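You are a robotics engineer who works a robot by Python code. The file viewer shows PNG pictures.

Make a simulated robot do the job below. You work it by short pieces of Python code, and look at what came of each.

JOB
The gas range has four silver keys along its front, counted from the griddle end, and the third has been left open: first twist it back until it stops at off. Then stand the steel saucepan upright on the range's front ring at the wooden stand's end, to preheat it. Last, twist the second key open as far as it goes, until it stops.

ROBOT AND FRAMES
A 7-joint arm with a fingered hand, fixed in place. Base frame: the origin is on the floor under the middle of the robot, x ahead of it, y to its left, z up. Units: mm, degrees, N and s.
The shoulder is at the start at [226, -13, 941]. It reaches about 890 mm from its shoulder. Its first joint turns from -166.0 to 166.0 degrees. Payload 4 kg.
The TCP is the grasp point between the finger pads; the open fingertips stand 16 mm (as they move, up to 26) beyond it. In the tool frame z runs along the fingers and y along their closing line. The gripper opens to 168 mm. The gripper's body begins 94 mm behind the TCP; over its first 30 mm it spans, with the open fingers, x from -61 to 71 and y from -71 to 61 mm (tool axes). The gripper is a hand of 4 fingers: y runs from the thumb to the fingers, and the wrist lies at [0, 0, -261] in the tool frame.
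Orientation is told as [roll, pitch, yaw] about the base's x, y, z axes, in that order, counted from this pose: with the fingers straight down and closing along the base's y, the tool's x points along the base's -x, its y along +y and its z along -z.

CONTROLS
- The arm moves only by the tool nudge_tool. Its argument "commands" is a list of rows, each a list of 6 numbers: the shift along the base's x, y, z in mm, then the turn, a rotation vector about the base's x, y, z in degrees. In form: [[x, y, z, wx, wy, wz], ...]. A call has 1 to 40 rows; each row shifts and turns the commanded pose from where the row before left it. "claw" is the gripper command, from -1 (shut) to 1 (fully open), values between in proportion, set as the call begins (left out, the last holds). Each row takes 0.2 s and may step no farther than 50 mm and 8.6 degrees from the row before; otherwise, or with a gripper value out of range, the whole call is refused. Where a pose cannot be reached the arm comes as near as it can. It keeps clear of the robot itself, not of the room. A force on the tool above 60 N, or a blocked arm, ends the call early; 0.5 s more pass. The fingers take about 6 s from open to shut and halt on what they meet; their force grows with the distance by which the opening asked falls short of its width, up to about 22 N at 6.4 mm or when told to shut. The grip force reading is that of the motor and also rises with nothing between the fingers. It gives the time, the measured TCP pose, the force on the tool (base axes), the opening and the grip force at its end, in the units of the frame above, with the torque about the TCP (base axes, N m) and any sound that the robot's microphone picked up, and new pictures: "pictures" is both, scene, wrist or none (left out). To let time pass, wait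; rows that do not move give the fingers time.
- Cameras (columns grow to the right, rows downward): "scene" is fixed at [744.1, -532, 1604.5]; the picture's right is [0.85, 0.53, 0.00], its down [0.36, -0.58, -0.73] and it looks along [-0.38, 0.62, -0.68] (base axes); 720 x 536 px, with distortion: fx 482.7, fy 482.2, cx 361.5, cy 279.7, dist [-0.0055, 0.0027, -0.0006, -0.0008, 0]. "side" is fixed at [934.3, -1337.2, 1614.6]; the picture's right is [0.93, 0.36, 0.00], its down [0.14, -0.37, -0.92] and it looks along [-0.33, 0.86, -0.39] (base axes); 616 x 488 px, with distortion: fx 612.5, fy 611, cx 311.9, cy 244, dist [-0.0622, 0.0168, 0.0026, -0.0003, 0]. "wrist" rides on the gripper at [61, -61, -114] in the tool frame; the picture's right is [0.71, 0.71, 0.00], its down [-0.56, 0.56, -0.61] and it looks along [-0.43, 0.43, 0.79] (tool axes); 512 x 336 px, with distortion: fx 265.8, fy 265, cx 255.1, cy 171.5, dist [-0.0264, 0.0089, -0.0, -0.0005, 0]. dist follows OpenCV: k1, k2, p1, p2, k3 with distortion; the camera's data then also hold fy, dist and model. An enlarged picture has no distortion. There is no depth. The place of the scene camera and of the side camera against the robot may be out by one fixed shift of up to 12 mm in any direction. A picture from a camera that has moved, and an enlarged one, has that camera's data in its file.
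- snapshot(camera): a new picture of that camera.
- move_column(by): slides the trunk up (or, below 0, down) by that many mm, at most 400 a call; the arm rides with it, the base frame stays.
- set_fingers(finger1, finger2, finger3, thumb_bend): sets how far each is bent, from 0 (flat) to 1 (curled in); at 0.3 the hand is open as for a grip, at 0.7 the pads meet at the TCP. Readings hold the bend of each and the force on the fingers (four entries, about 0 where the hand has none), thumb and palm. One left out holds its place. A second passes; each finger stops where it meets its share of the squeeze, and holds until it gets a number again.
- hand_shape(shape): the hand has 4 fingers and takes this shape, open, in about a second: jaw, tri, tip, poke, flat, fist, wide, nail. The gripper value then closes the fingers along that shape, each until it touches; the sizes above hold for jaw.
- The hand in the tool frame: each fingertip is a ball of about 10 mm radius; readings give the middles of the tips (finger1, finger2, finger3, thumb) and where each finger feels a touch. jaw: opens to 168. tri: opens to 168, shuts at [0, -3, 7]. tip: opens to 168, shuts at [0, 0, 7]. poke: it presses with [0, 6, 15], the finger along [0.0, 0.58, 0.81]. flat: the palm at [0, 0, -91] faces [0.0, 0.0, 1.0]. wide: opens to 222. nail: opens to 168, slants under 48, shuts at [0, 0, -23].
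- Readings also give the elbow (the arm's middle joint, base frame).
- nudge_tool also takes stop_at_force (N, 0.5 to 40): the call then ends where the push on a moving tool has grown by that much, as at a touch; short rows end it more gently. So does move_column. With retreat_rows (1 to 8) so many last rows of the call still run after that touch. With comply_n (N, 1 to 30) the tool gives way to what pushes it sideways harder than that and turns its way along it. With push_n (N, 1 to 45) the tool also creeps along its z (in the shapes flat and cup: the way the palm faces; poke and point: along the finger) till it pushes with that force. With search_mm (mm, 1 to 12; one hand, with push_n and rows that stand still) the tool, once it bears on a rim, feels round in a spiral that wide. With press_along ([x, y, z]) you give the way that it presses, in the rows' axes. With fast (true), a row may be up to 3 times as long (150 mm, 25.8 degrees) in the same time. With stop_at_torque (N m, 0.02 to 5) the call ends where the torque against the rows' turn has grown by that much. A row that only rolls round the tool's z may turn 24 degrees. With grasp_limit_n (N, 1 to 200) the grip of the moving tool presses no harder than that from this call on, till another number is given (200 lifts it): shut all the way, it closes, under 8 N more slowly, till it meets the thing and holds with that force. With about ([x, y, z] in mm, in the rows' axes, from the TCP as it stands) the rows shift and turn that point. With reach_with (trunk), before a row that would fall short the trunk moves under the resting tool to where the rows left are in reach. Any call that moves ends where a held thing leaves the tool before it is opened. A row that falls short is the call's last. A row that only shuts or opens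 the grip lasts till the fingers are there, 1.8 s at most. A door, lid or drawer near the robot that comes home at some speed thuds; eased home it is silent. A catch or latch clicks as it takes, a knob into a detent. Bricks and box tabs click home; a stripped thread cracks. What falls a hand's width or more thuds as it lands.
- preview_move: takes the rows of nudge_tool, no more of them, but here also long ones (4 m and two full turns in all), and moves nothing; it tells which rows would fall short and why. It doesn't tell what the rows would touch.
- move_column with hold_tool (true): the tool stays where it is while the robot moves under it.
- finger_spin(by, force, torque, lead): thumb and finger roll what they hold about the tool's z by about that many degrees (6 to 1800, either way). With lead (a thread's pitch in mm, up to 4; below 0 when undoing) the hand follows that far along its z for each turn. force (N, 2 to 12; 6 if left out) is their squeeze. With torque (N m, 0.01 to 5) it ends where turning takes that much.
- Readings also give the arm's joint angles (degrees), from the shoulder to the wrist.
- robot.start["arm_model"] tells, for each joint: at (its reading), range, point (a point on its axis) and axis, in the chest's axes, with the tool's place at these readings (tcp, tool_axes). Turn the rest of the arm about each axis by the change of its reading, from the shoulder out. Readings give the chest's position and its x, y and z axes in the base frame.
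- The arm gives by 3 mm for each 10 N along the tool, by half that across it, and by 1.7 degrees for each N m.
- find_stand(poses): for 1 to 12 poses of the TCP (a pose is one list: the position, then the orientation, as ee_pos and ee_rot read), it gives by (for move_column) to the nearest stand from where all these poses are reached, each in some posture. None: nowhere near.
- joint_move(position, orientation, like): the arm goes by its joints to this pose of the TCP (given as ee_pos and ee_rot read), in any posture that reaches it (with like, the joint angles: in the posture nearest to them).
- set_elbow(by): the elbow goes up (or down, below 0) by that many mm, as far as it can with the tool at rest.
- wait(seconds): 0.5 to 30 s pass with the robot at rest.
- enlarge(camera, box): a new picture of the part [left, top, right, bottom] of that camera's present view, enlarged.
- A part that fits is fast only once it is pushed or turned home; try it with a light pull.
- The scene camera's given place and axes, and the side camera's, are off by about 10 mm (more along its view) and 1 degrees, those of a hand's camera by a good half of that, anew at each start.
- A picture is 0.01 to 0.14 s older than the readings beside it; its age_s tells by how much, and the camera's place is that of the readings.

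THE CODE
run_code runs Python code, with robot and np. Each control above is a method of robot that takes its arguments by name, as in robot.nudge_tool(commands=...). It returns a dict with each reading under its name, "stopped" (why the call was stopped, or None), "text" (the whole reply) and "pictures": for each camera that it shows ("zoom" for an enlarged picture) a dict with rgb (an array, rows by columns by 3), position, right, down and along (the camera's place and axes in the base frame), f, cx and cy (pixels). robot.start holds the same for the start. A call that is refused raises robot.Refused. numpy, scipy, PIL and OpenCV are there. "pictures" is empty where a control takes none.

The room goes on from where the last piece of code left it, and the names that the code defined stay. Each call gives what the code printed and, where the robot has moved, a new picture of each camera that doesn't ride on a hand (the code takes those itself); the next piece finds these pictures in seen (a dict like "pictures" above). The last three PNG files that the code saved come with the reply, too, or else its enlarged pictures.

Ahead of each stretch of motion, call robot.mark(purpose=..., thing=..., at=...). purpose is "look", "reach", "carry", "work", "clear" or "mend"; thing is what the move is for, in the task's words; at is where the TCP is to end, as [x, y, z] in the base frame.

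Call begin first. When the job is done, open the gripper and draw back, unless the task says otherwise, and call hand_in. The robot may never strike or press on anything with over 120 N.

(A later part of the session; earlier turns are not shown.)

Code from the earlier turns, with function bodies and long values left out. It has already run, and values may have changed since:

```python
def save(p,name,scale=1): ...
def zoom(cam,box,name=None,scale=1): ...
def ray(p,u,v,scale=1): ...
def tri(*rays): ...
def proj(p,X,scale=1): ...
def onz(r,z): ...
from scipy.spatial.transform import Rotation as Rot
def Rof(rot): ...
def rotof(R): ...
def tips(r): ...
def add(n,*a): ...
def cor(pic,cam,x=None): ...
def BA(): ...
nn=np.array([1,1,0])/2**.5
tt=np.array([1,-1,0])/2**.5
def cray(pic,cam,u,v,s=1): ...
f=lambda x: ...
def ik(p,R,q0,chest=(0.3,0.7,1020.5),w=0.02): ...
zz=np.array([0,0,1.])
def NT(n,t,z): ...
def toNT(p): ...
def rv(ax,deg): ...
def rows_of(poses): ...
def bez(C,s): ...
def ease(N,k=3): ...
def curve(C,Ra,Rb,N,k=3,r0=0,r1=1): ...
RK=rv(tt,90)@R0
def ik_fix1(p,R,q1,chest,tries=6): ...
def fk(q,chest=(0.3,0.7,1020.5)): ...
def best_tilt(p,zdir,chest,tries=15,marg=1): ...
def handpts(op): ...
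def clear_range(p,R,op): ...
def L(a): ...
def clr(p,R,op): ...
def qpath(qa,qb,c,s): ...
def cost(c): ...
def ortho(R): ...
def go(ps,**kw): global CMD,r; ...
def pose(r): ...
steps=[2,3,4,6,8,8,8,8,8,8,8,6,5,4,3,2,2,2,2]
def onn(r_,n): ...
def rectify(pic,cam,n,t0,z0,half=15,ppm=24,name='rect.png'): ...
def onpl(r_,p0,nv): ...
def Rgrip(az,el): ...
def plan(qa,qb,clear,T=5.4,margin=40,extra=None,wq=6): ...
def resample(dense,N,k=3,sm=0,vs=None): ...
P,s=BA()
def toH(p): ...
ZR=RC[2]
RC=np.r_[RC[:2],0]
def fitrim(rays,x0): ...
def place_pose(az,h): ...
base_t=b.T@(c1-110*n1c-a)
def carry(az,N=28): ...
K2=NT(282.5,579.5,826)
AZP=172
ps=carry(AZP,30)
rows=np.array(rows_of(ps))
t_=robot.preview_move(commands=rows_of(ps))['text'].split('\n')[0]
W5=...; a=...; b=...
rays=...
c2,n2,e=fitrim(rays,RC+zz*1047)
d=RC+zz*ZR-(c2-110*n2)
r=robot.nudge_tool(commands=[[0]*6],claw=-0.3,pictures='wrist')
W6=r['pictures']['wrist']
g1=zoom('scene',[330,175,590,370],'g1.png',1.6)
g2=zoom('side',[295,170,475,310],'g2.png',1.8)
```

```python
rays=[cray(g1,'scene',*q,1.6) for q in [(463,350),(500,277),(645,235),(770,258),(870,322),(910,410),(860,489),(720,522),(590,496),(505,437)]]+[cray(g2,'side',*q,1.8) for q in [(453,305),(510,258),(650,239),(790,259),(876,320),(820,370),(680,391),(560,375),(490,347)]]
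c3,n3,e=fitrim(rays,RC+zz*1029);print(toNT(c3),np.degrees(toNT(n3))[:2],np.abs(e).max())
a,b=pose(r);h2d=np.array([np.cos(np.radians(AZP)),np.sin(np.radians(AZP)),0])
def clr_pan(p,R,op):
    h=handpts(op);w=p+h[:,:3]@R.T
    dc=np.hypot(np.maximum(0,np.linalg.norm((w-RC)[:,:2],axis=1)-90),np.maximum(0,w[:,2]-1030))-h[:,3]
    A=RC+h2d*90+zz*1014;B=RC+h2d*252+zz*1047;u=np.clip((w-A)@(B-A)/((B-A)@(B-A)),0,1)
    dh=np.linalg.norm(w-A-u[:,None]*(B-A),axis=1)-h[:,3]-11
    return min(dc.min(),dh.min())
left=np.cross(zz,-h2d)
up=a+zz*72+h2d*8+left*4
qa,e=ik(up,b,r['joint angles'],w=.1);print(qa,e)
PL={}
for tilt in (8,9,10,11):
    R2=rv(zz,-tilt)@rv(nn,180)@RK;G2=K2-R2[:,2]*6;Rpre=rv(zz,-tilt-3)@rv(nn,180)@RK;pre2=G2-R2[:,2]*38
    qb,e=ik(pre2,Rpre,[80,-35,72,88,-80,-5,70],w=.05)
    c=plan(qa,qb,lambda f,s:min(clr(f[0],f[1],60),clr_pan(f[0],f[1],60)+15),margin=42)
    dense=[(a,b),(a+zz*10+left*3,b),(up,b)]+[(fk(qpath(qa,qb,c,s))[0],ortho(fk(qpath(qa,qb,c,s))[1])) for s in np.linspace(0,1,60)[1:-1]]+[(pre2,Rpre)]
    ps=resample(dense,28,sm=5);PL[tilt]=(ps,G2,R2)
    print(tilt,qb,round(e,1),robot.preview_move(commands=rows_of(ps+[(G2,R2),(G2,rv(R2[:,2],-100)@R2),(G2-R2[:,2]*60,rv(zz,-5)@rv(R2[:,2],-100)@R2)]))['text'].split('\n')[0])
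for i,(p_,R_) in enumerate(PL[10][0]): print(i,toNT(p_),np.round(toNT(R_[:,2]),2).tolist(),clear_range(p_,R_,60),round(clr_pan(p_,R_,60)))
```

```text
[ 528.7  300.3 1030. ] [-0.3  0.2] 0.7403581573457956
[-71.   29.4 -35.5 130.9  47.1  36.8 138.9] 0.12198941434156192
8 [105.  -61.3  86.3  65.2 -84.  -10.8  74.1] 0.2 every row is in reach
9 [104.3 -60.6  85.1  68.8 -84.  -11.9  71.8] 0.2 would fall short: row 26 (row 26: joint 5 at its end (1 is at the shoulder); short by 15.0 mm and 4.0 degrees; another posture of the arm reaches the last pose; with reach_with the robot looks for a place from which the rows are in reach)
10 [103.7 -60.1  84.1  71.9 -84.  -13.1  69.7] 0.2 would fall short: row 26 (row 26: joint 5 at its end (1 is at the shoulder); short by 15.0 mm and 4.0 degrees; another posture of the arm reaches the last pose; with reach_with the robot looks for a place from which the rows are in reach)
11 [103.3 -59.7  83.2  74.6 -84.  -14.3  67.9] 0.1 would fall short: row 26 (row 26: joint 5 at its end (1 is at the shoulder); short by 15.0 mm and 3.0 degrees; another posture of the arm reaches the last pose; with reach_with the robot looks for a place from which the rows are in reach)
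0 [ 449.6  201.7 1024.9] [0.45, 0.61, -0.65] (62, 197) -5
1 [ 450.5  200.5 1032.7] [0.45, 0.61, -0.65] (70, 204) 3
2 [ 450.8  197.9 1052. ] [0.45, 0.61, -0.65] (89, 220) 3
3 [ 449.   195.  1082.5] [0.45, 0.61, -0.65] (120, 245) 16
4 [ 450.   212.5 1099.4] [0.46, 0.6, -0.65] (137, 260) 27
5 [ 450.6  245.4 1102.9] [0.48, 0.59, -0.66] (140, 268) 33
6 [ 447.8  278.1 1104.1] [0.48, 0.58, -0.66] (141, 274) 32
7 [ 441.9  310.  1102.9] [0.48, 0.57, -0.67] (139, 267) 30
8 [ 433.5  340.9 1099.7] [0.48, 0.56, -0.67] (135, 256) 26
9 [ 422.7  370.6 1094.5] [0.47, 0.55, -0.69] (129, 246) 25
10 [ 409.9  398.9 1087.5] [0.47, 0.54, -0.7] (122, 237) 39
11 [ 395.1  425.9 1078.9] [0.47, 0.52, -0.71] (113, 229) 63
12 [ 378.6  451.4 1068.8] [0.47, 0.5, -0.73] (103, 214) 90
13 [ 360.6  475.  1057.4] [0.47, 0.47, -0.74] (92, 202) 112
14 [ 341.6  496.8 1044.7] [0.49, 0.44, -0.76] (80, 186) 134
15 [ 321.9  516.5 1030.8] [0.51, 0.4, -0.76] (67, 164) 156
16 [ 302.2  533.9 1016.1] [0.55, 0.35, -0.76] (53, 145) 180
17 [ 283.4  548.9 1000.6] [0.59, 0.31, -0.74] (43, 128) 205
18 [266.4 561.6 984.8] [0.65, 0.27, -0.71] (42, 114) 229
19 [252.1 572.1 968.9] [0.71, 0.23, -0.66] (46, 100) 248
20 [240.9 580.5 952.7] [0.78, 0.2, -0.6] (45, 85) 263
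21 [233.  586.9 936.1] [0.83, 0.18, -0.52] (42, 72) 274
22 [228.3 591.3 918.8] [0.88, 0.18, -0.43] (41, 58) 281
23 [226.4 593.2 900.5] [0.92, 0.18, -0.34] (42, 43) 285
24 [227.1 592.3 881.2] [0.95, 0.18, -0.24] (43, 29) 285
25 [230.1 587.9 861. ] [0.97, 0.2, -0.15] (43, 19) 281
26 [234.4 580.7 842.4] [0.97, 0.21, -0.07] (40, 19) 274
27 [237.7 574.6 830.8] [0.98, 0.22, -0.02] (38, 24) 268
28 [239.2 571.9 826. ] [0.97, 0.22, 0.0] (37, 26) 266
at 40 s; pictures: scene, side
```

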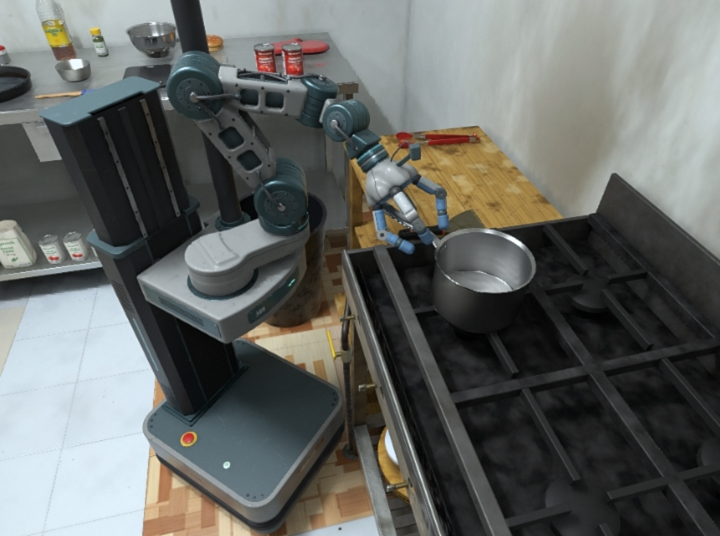

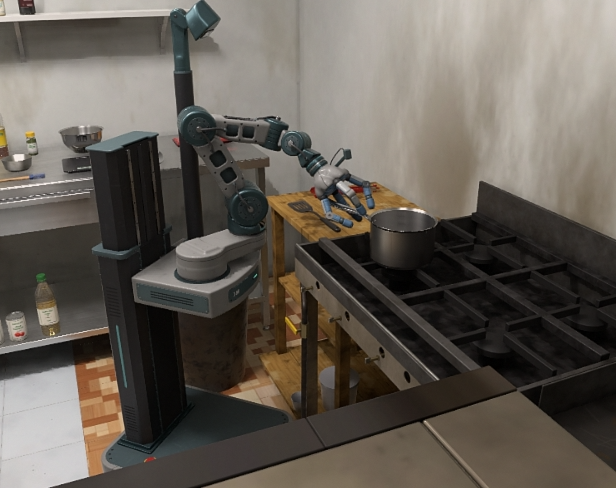

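```python
up=a+zz*82+h2d*8+left*4
qa,e=ik(up,b,r['joint angles'],w=.1)
tilt=9;R2=rv(zz,-tilt)@rv(nn,180)@RK;G2=K2-R2[:,2]*6;Rpre=rv(zz,-15)@rv(nn,180)@RK;pre2=G2-nn*38-tt*3
qb,e=ik(pre2,Rpre,[80,-35,72,88,-80,-5,70],w=.05)
c=plan(qa,qb,lambda f,s:min(clr(f[0],f[1],60),clr_pan(f[0],f[1],60)+10),margin=42)
mid=[]
for s in np.linspace(0,1,60)[1:-1]:
    p_,R_,_=fk(qpath(qa,qb,c,s));w_=np.sin(np.pi*s**3)
    mid.append((p_-tt*14*w_,rv(zz,-8*w_)@ortho(R_)))
ps=resample([(a,b),(a+zz*10+left*3,b),(up,b)]+mid+[(pre2,Rpre)],30,k=4,sm=5)
for off in (0,NT(6,0,0),NT(-6,0,0),NT(0,6,0),NT(0,-6,0)):
    pp=[(p_+off*np.sin(np.pi*i/30),R_) for i,(p_,R_) in enumerate(ps)]
    print(robot.preview_move(commands=rows_of(pp+curve([pre2,G2],Rpre,R2,4)[1:]+[(G2,rv(R2[:,2],-100)@R2),(G2-R2[:,2]*60,rv(zz,-8)@rv(R2[:,2],-100)@R2)]))['text'].split('\n')[0])
for i,(p_,R_) in enumerate(ps): print(i,toNT(p_),np.round(toNT(R_[:,2]),2).tolist(),clear_range(p_,R_,60),round(clr_pan(p_,R_,60)))
rows=np.array(rows_of(ps));print(np.linalg.norm(rows[:,:3],axis=1).max(),np.linalg.norm(rows[:,3:],axis=1).max())
```

```text
every row is in reach
every row is in reach
every row is in reach
every row is in reach
every row is in reach
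0 [ 449.6  201.7 1024.9] [0.45, 0.61, -0.65] (62, 197) -5
1 [ 450.3  200.8 1030.5] [0.45, 0.61, -0.65] (68, 202) 1
2 [ 451.1  199.  1044.3] [0.45, 0.61, -0.65] (81, 214) 4
3 [ 450.2  196.8 1066.4] [0.45, 0.61, -0.65] (104, 232) 6
4 [ 448.7  194.9 1095.9] [0.45, 0.61, -0.65] (133, 256) 26
5 [ 449.4  214.7 1109. ] [0.46, 0.6, -0.65] (146, 269) 36
6 [ 449.2  246.1 1111.2] [0.47, 0.59, -0.65] (148, 275) 41
7 [ 446.1  277.2 1111.3] [0.48, 0.58, -0.66] (148, 280) 39
8 [ 440.5  307.5 1109.5] [0.48, 0.58, -0.66] (145, 273) 36
9 [ 432.6  336.9 1105.8] [0.47, 0.57, -0.67] (141, 261) 32
10 [ 422.7  365.3 1100.4] [0.46, 0.57, -0.68] (135, 251) 29
11 [ 410.9  392.7 1093.4] [0.46, 0.56, -0.69] (128, 242) 39
12 [ 397.2  418.9 1084.9] [0.45, 0.54, -0.71] (119, 234) 59
13 [ 381.9  443.7 1074.9] [0.45, 0.53, -0.72] (109, 220) 85
14 [ 364.9  467.  1063.5] [0.45, 0.5, -0.74] (98, 207) 106
15 [ 346.7  488.6 1050.8] [0.46, 0.48, -0.75] (85, 195) 126
16 [ 327.4  508.2 1036.8] [0.48, 0.45, -0.75] (72, 174) 147
17 [ 307.7  525.5 1021.7] [0.51, 0.41, -0.76] (57, 153) 169
18 [ 288.4  540.2 1005.8] [0.55, 0.38, -0.74] (45, 135) 192
19 [270.6 552.2 989.5] [0.6, 0.35, -0.72] (40, 119) 215
20 [255.4 561.6 973.2] [0.66, 0.33, -0.67] (42, 105) 236
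21 [243.5 568.9 957.3] [0.73, 0.32, -0.61] (45, 90) 254
22 [234.9 574.5 941.4] [0.78, 0.32, -0.53] (41, 76) 264
23 [229.4 578.9 925.3] [0.83, 0.32, -0.45] (39, 63) 272
24 [226.6 582.1 908.4] [0.88, 0.32, -0.36] (39, 49) 277
25 [226.2 583.9 890.5] [0.91, 0.32, -0.27] (40, 35) 280
26 [228.1 584.1 871.3] [0.93, 0.31, -0.18] (41, 23) 279
27 [231.5 582.2 852.7] [0.95, 0.29, -0.1] (40, 17) 276
28 [235.  579.2 838.6] [0.96, 0.27, -0.05] (38, 19) 273
29 [237.5 576.7 829.7] [0.96, 0.26, -0.01] (37, 23) 270
30 [238.6 575.6 826. ] [0.97, 0.26, 0.0] (37, 24) 268
31.49596012770816 5.618108901517335
at 40 s; pictures: scene, side
```

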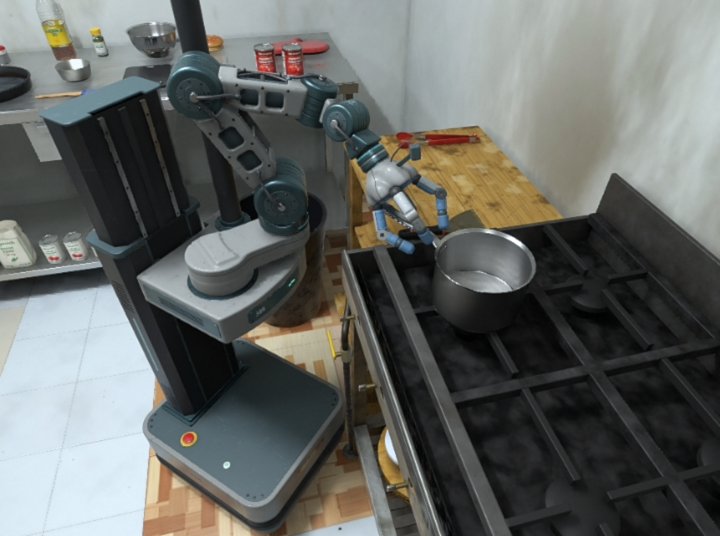

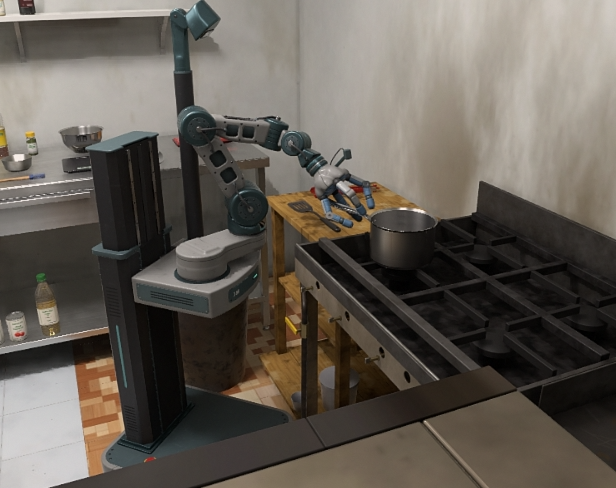

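```python
robot.mark(purpose='reach',thing='second key',at=L(G2))
go(ps,pictures='wrist')
a,b=pose(r);print(np.degrees(Rot.from_matrix(b@Rpre.T).as_rotvec()))
W7=r['pictures']['wrist'];save(W7,'w7.png',2)
e1=zoom('scene',[310,440,430,530],'e1.png',1.5);e2=zoom('side',[315,330,395,390],'e2.png',1.5)
for t_ in tips(r): print(toNT(t_),proj(cor(e1,'scene'),t_,1.5),proj(cor(e2,'side'),t_,1.5),proj(cor(W7,'wrist'),t_,2))
for k_ in('k3','k3b','k2','k2b'): print(k_,proj(cor(W7,'wrist'),P[k_],2))
```

```text
clock: 46.8
ee_pos: [575.9, -238.3, 825.7]
ee_rot: [-90.1, 44.8, 120.1]
force: [0.4, -0.4, 0.5]
wrist_torque: [0.0, 0.0, 0.0]
opening: 59.7
grip_force: 0.0
shape: jaw
bend: [0.56, 0.56, 0.56, 0.55]
finger forces: [0.0, 0.1, 0.1, 0.0, 0.1, 0.0]
fingertips: [[39.0, -0.4, 8.2], [0.2, 38.7, 7.0], [-38.8, -0.5, 6.7], [-0.4, -39.4, 7.2]]
joint angles: [99.5, -55.2, 82.5, 78.0, -84.8, -14.6, 65.4]
elbow: [222.4, -351.5, 1017.9]
joints allow a turn about the tool's z of: [100.0, -280.0]
trunk travel left (down, up): [-505.0, 85.0]
chest position: [-0.2, -0.3, 1021.2]
chest axes: [[1.0, 0.0001, 0.0], [-0.0001, 1.0, 0.0002], [0.0, -0.0002, 1.0]]
NT [238.7 575.7 825.7]
[0.2 0.  0.2]
[239.6 604.3 853.5] [541.2 557.6] [478.1 364.6] [623.6 220.5]
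[238.5 604.  798.4] [528.7 686.2] [464.7 609.9] [601.8 382.5]
[252.4 550.5 798.7] [529.6 377.5] [403.7 443.1] [427.9 383.7]
[252.8 550.4 853.4] [537.5 240.8] [411.9 205.9] [407.2 223.5]
k3 [-221.4  347.7]
k3b [-151.   297.3]
k2 [491.3 253.9]
k2b [474.7 223. ]
at 47 s; pictures: scene, side, w7.png, e1.png, e2.png
```

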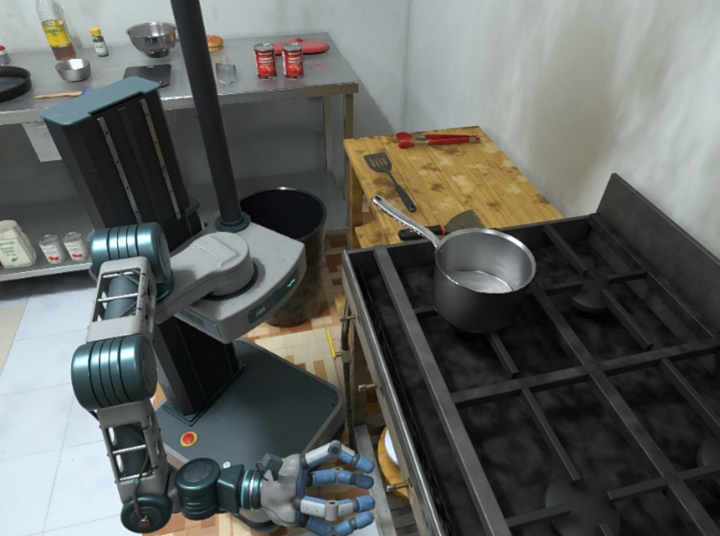

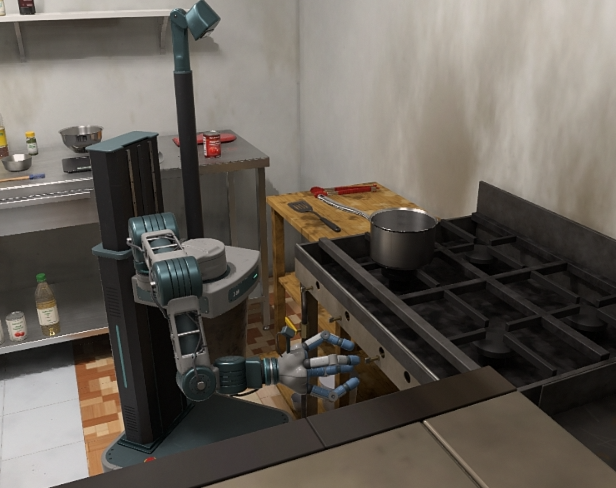

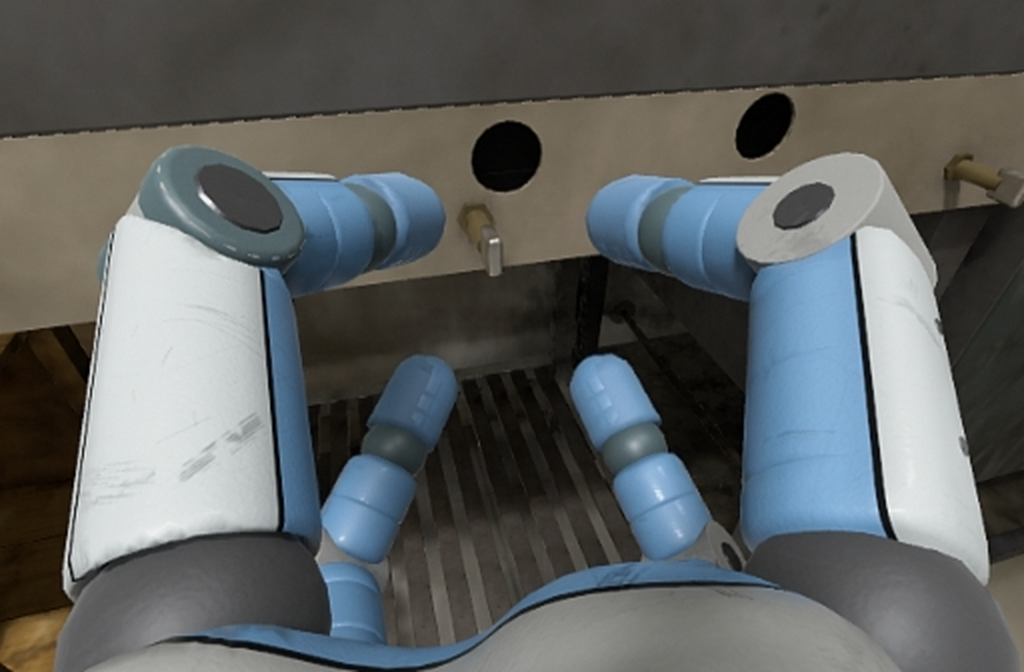

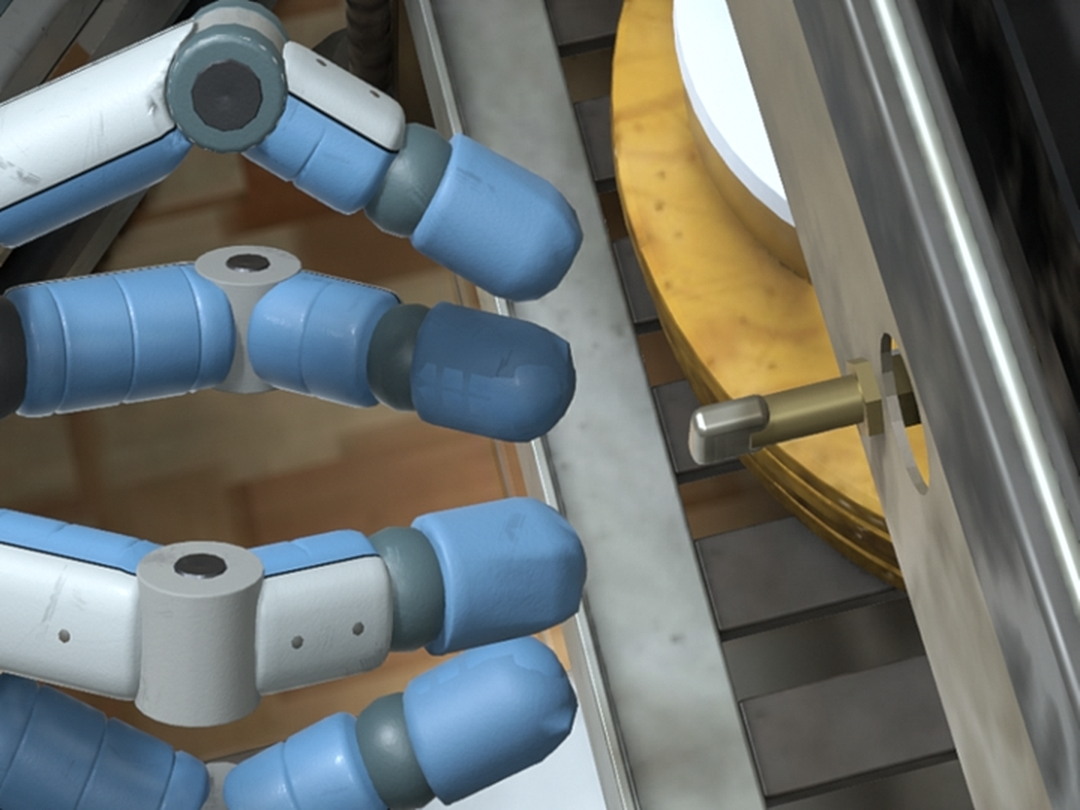

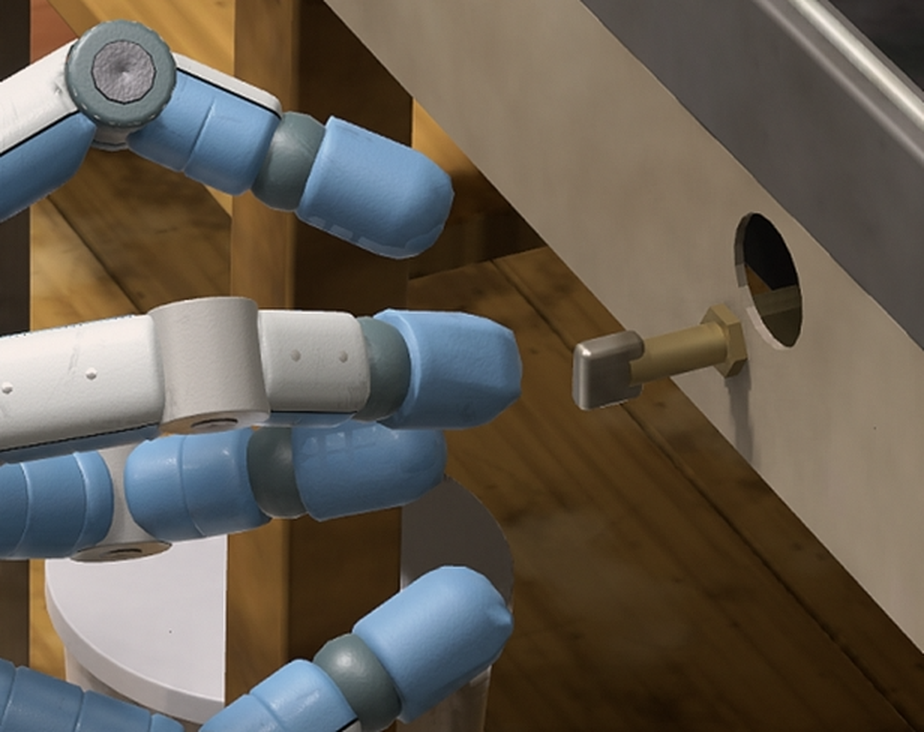

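```python
k2,e=tri(cray(e1,'scene',729,430,1.5),cray(e2,'side',607,370,1.5),cray(W7,'wrist',491,250,2));print(toNT(k2),e)
K2=NT(283.5,579.0,826.2);G2=K2-R2[:,2]*6
ps=curve([a,G2],b,R2,7,k=2)
t_=robot.preview_move(commands=rows_of(ps+[(G2,rv(R2[:,2],-100)@R2)]))['text'].split('\n')[0];print(t_)
if t_.startswith('every') and np.linalg.norm(k2-K2)<3.5:
    go(ps,claw=-0.7)
    a,b=pose(r);print(np.degrees(Rot.from_matrix(b@R2.T).as_rotvec()),toNT(tips(r).mean(0)))
    ew=zoom('wrist',[205,110,305,215],'ew.png',2);e1=zoom('scene',[340,455,420,515],'e1.png',1.2);e2=zoom('side',[335,338,390,380],'e2.png',1.2)
```

```text
[281.4 579.5 826.5] [0.4, 0.5, 0.9]
every row is in reach
clock: 48.5
ee_pos: [605.0, -214.3, 827.7]
ee_rot: [-90.2, 45.3, 126.0]
force: [-0.5, -1.0, 1.0]
wrist_torque: [0.0, 0.01, 0.0]
opening: 26.4
grip_force: 0.1
shape: jaw
bend: [0.64, 0.64, 0.64, 0.64]
finger forces: [0.1, 0.0, 0.0, 0.0, 0.1, 0.0]
fingertips: [[21.7, -0.1, 6.2], [-0.5, 22.2, 6.1], [-21.9, 0.3, 6.1], [-0.3, -21.7, 6.7]]
joint angles: [95.9, -55.5, 85.3, 66.6, -83.6, -11.9, 73.5]
elbow: [245.0, -335.1, 1004.2]
joints allow a turn about the tool's z of: [100.0, -280.0]
trunk travel left (down, up): [-505.0, 85.0]
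chest position: [-0.1, 0.9, 1018.5]
chest axes: [[1.0, 0.0, 0.0], [0.0, 1.0, 0.0], [0.0, 0.0, 1.0]]
NT [276.3 579.3 827.7]
[-0.2 -0.3  0.1] [282.5 580.2 827.4]
at 48 s; pictures: scene, side, ew.png, e1.png, e2.png
```

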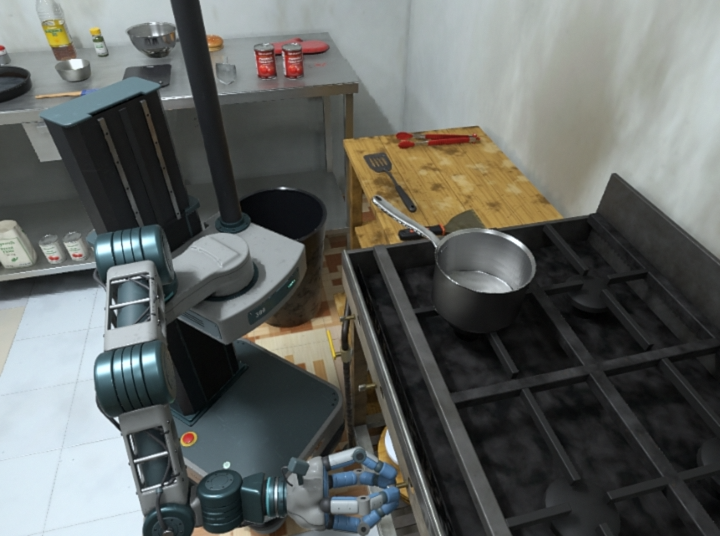

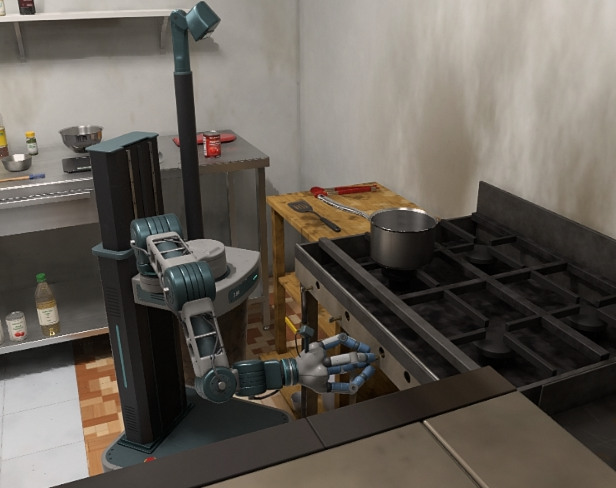

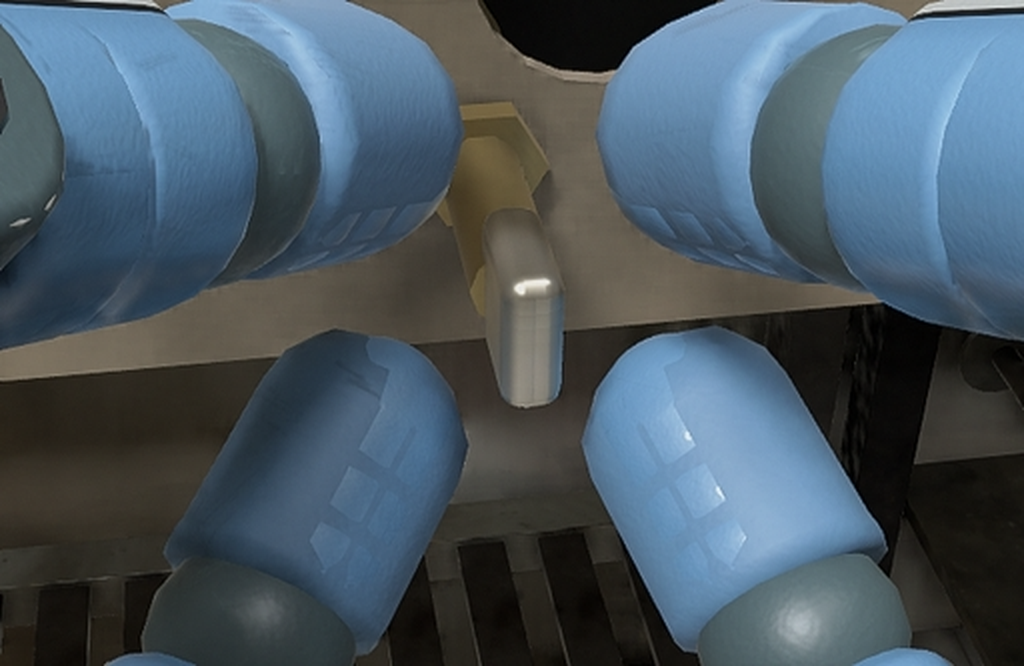

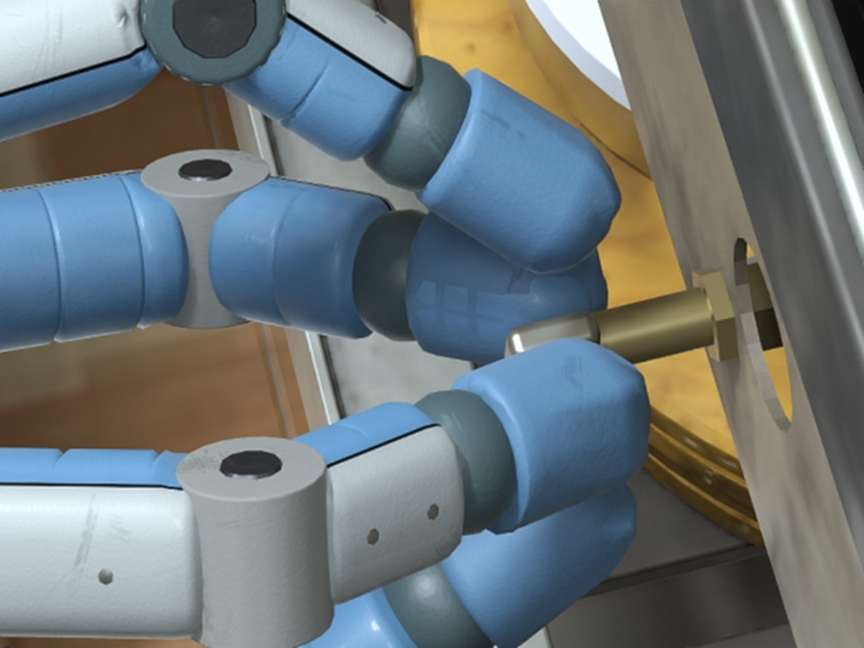

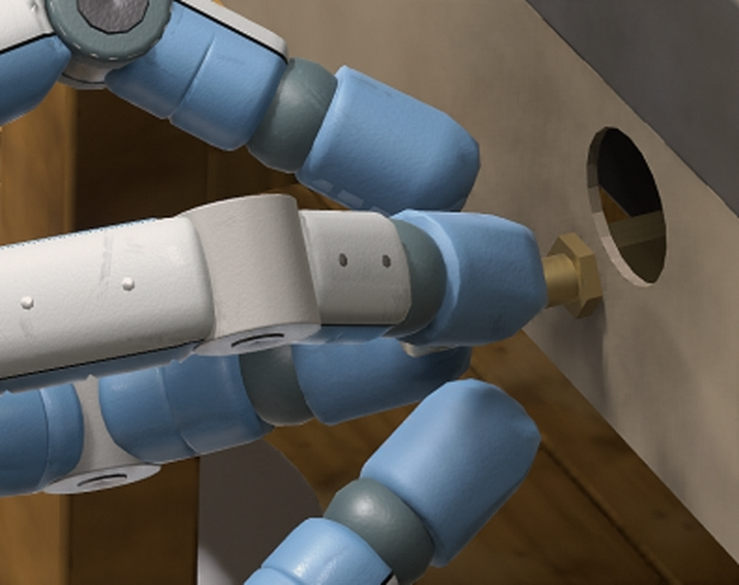

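```python
r=robot.nudge_tool(commands=[[0]*6],claw=-1);print(r['text']);print(toNT(tips(r).mean(0)))
ff=np.array(r['finger forces'])[[0,1,2,4]];ctr=np.array(r['fingertips']).mean(0)
if ff.min()>12 and np.hypot(*ctr[:2])<1.5:
    robot.mark(purpose='work',thing='second key',at=L(r['ee_pos']))
    Rg=Rof(r['ee_rot'])
    r=robot.nudge_tool(commands=[[0,0,0]+[float(x) for x in -Rg[:,2]*d] for d in steps],stop_at_torque=0.2,pictures='wrist');print(r['text'])
    print('turned',toNT(np.degrees(Rot.from_matrix(Rof(r['ee_rot'])@Rg.T).as_rotvec())),toNT(r['ee_pos']))
ew=zoom('wrist',[205,110,305,215],'ew.png',2);ek=zoom('wrist',[235,140,277,185]);rectify(ek,'wrist',276.5,579.5,826)
```

```text
clock: 50.0
ee_pos: [605.8, -212.9, 827.2]
ee_rot: [-90.2, 45.3, 126.1]
force: [2.2, 1.2, 1.4]
mean force: [0.19, 0.25, 0.48]
wrist_torque: [0.03, 0.0, 0.05]
opening: 10.7
grip_force: 22.8
shape: jaw
bend: [0.69, 0.69, 0.68, 0.67]
finger forces: [15.3, 15.2, 16.8, 0.1, 14.7, 0.0]
fingertips: [[12.3, -0.3, 5.4], [0.0, 12.3, 6.1], [-14.2, 0.0, 6.1], [-0.1, -12.6, 4.9]]
touch: [[5.4, -3.1, 4.3], [-3.5, 7.8, 4.6], [-8.8, 3.1, 7.0], [0.9, -6.3, 6.4]]
joint angles: [95.8, -55.4, 85.2, 66.6, -83.6, -11.9, 73.5]
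elbow: [247.2, -336.6, 1002.1]
joints allow a turn about the tool's z of: [100.0, -280.0]
trunk travel left (down, up): [-505.0, 85.0]
chest position: [-0.0, 1.0, 1018.5]
chest axes: [[1.0, 0.0003, 0.0], [-0.0003, 1.0, 0.0], [0.0, 0.0, 1.0]]
[283.5 579.3 827. ]
clock: 54.3
ee_pos: [604.8, -209.4, 825.7]
ee_rot: [90.3, 38.2, -53.3]
force: [-2.3, 4.1, 1.7]
wrist_torque: [0.02, 0.0, 0.1]
opening: 11.5
grip_force: 22.4
shape: jaw
bend: [0.71, 0.7, 0.68, 0.67]
finger forces: [19.3, 20.3, 20.6, 0.0, 19.8, 0.0]
fingertips: [[9.3, 0.2, 3.7], [0.1, 12.5, 5.2], [-14.2, 0.0, 6.1], [0.1, -11.1, 4.9]]
touch: [[4.2, -2.3, 4.2], [-3.9, 6.9, 5.1], [-8.2, 3.5, 6.3], [-0.3, -6.5, 5.5]]
joint angles: [110.9, -73.3, 94.9, 41.1, -79.0, -11.5, -6.6]
elbow: [205.5, -313.1, 963.7]
joints allow a turn about the tool's z of: [190.0, -180.0]
trunk travel left (down, up): [-505.0, 85.0]
chest position: [-1.1, 0.1, 1021.0]
chest axes: [[1.0, 0.0001, 0.0003], [-0.0001, 1.0, -0.0003], [-0.0003, 0.0003, 1.0]]
turned [-95.4 -14.4  -0.1] [279.6 575.7 825.7]
at 54 s; pictures: scene, side, ew.png, rect.png
```

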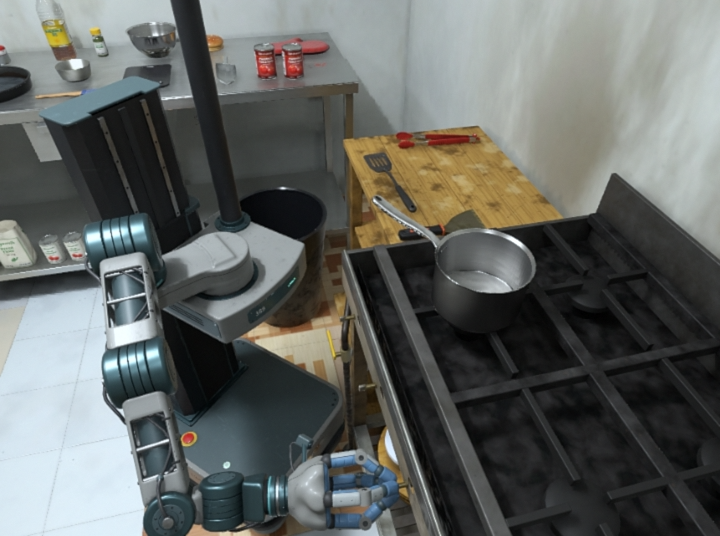

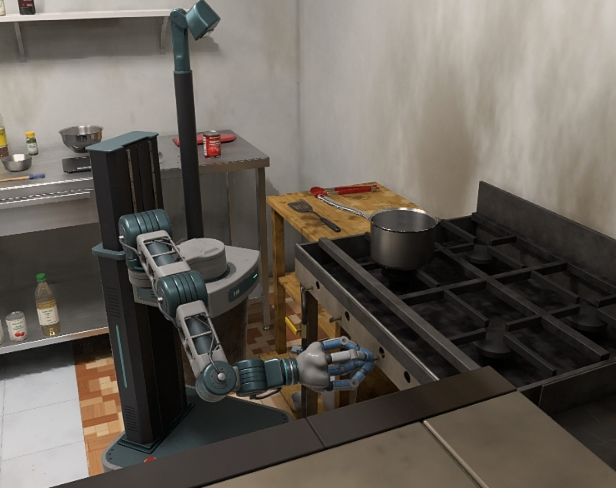

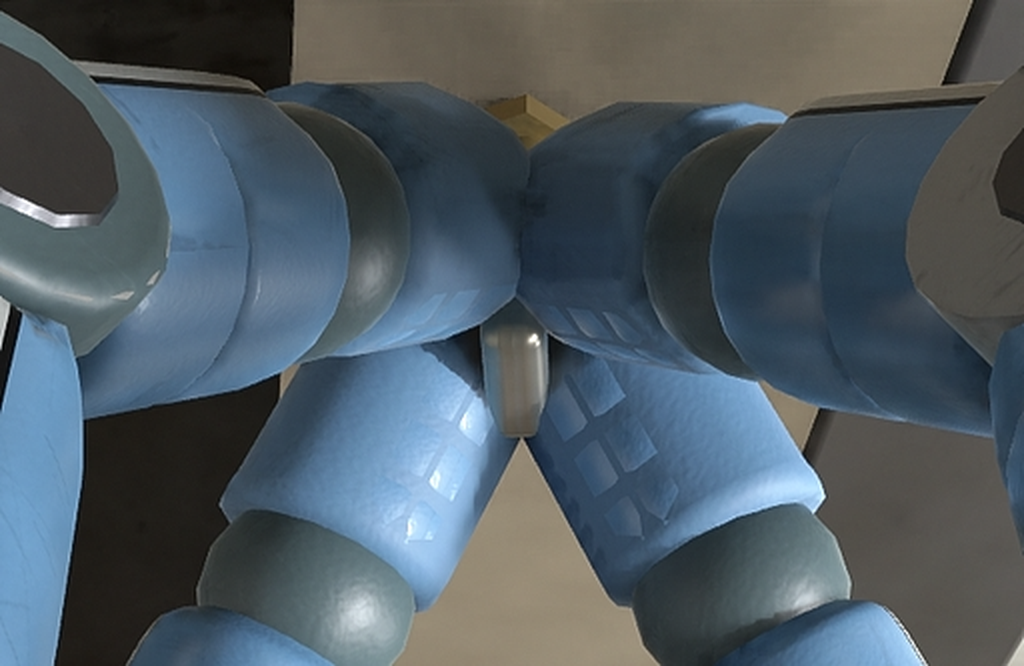

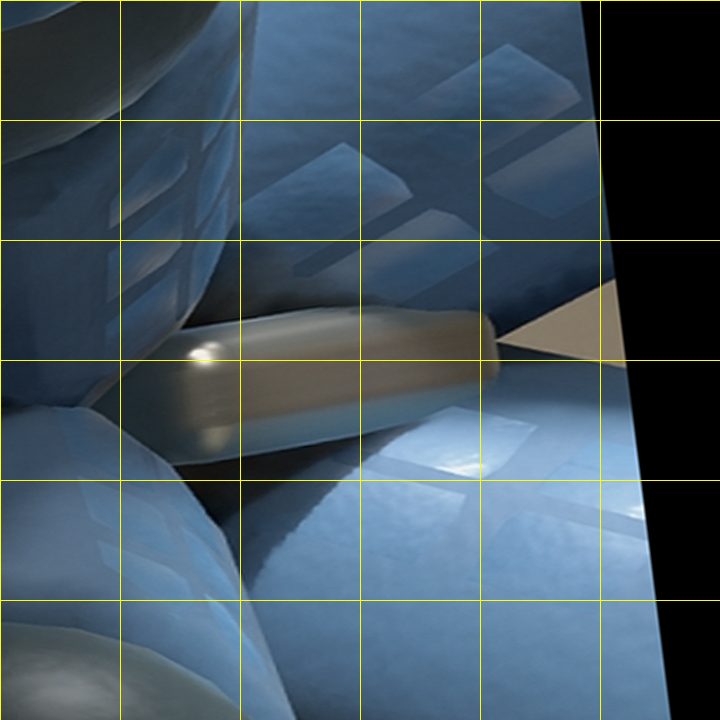

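```python
a,b=pose(r);ab=tips(r).mean(0)-a;print(ab)
steps2=[3,4]+[5]*13+[4,4,3,3,3,3]
rows=[[0,0,0]+[float(x) for x in -b[:,2]*d] for d in steps2]
print(sum(steps2),robot.preview_move(commands=rows)['text'].split('\n')[0])
r=robot.nudge_tool(commands=rows,about=L(ab),stop_at_torque=0.1,pictures='wrist');print(r['text'])
print('turned more',toNT(np.degrees(Rot.from_matrix(Rof(r['ee_rot'])@b.T).as_rotvec())),toNT(r['ee_pos']),'torque',np.array(r['wrist_torque'])@nn)
ew=zoom('wrist',[205,110,305,215],'ew.png',2);ek=zoom('wrist',[235,140,277,190]);rectify(ek,'wrist',276.5,579.5,826)
```

```text
[ 4.7  2.  -0.4]
92 every row is in reach
clock: 56.7
ee_pos: [604.3, -210.9, 823.5]
ee_rot: [90.7, 0.4, -53.4]
force: [-0.6, 1.7, -0.5]
wrist_torque: [0.14, 0.04, 0.06]
opening: 11.2
grip_force: 21.6
shape: jaw
bend: [0.7, 0.7, 0.68, 0.67]
finger forces: [19.4, 20.8, 23.9, 0.0, 17.4, 0.0]
fingertips: [[10.2, -0.4, 5.1], [0.2, 10.6, 4.8], [-14.2, 0.0, 6.1], [0.1, -11.1, 4.9]]
touch: [[4.4, -0.8, 6.3], [-3.4, 5.6, 5.8], [-9.9, 4.2, 4.7], [0.2, -5.0, 4.8]]
joint angles: [114.0, -76.7, 101.1, 27.5, -77.8, -10.4, -37.0]
elbow: [190.9, -300.4, 936.5]
joints allow a turn about the tool's z of: [230.0, -140.0]
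trunk travel left (down, up): [-505.0, 85.0]
chest position: [-0.0, -0.2, 1020.3]
chest axes: [[1.0, -0.0004, 0.0], [0.0004, 1.0, -0.0001], [0.0, 0.0001, 1.0]]
stopped in row 10: the torque grew by the amount asked; the commanded pose is now the measured one
turned more [-37.5  -5.1  -0.2] [278.2 576.4 823.5] torque 0.12727922061357855
at 57 s; pictures: scene, side, ew.png, rect.png
```

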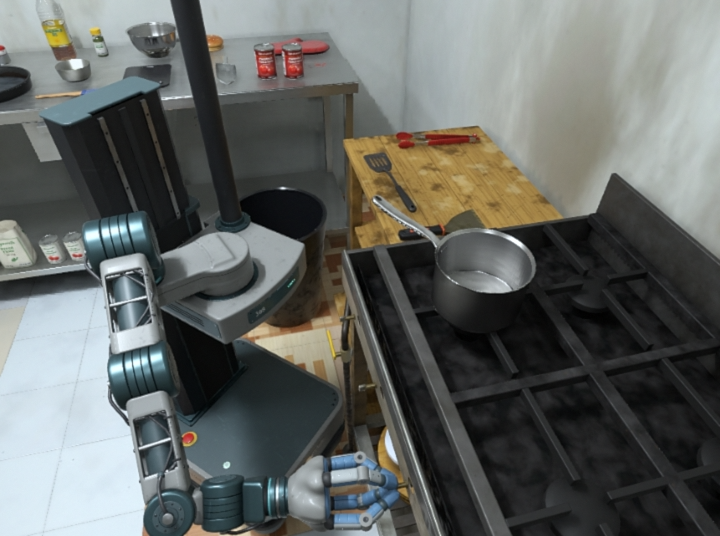

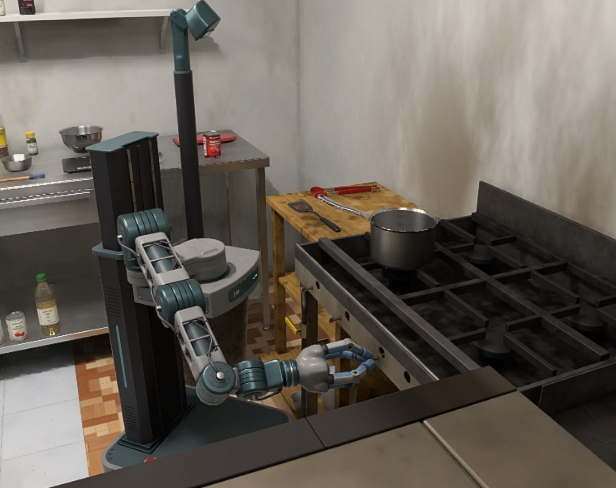

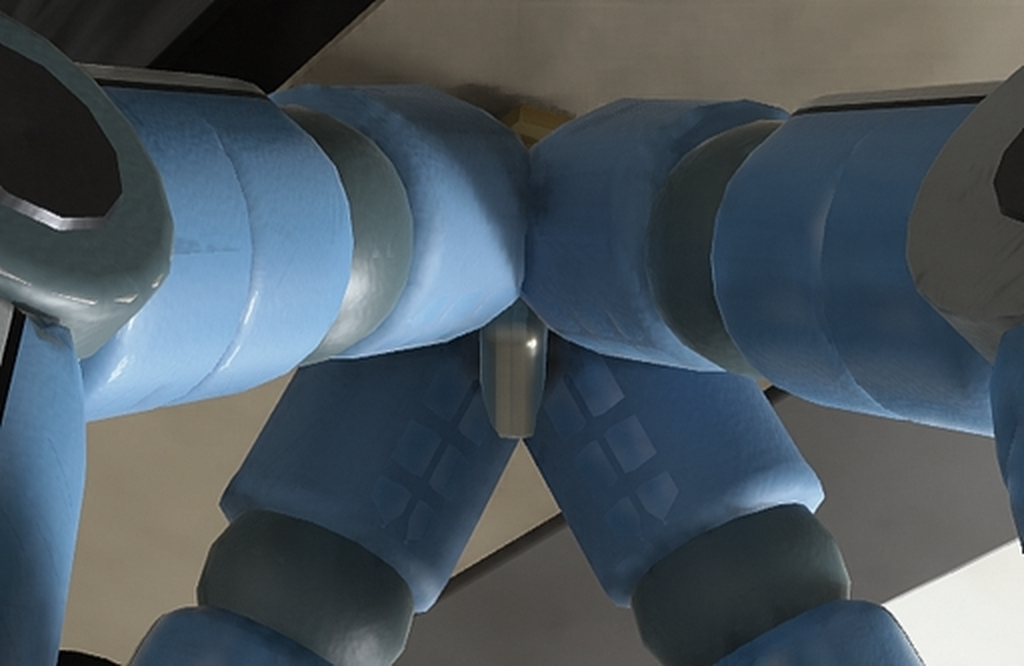

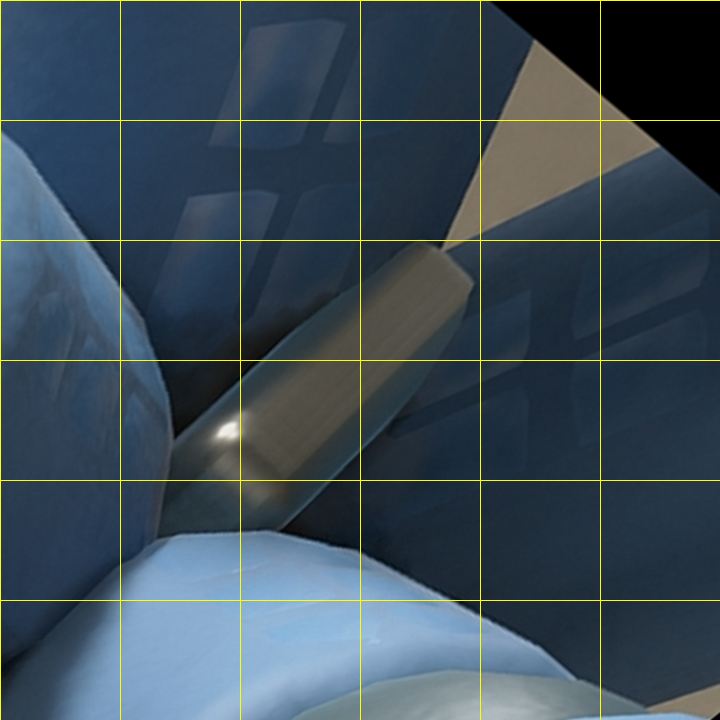

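```python
a,b=pose(r);ab=tips(r).mean(0)-a
steps3=[2,2,2,2,3,3,4,4,4,4,4,4,3,3,2,2,2,2,2]
rows=[[0,0,0]+[float(x) for x in -b[:,2]*d] for d in steps3]
print(sum(steps3))
r=robot.nudge_tool(commands=rows,about=L(ab),stop_at_torque=0.12,pictures='wrist');print(r['text'])
print('turned more',toNT(np.degrees(Rot.from_matrix(Rof(r['ee_rot'])@b.T).as_rotvec())),toNT(r['ee_pos']),'torque',np.array(r['wrist_torque'])@nn)
ew=zoom('wrist',[205,110,305,215],'ew.png',2);ek=zoom('wrist',[235,140,277,190]);rectify(ek,'wrist',276.5,579.5,826)
```

```text
54
clock: 57.8
ee_pos: [604.4, -211.1, 823.0]
ee_rot: [90.8, -2.2, -53.3]
force: [0.2, -0.3, -0.3]
wrist_torque: [0.19, 0.09, 0.1]
opening: 10.8
grip_force: 22.2
shape: jaw
bend: [0.7, 0.7, 0.68, 0.68]
finger forces: [19.5, 21.6, 26.1, 0.0, 16.0, 0.1]
fingertips: [[10.2, -0.4, 5.1], [0.3, 12.3, 5.3], [-14.2, 0.0, 6.1], [-0.2, -11.1, 4.4]]
touch: [[4.0, -0.7, 5.7], [-2.8, 6.6, 6.1], [-10.1, 3.4, 5.6], [0.4, -5.1, 5.2]]
joint angles: [113.9, -76.6, 101.5, 26.7, -77.8, -10.3, -39.4]
elbow: [191.3, -302.0, 931.9]
joints allow a turn about the tool's z of: [230.0, -140.0]
trunk travel left (down, up): [-505.0, 85.0]
chest position: [-0.0, -0.4, 1020.3]
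chest axes: [[1.0, 0.0, 0.0], [0.0, 1.0, 0.0001], [0.0, -0.0001, 1.0]]
stopped in row 3: the torque grew by the amount asked; the commanded pose is now the measured one
turned more [-2.6 -0.3  0.1] [278.1 576.6 823. ] torque 0.1979898987322333
at 58 s; pictures: scene, side, ew.png, rect.png
```

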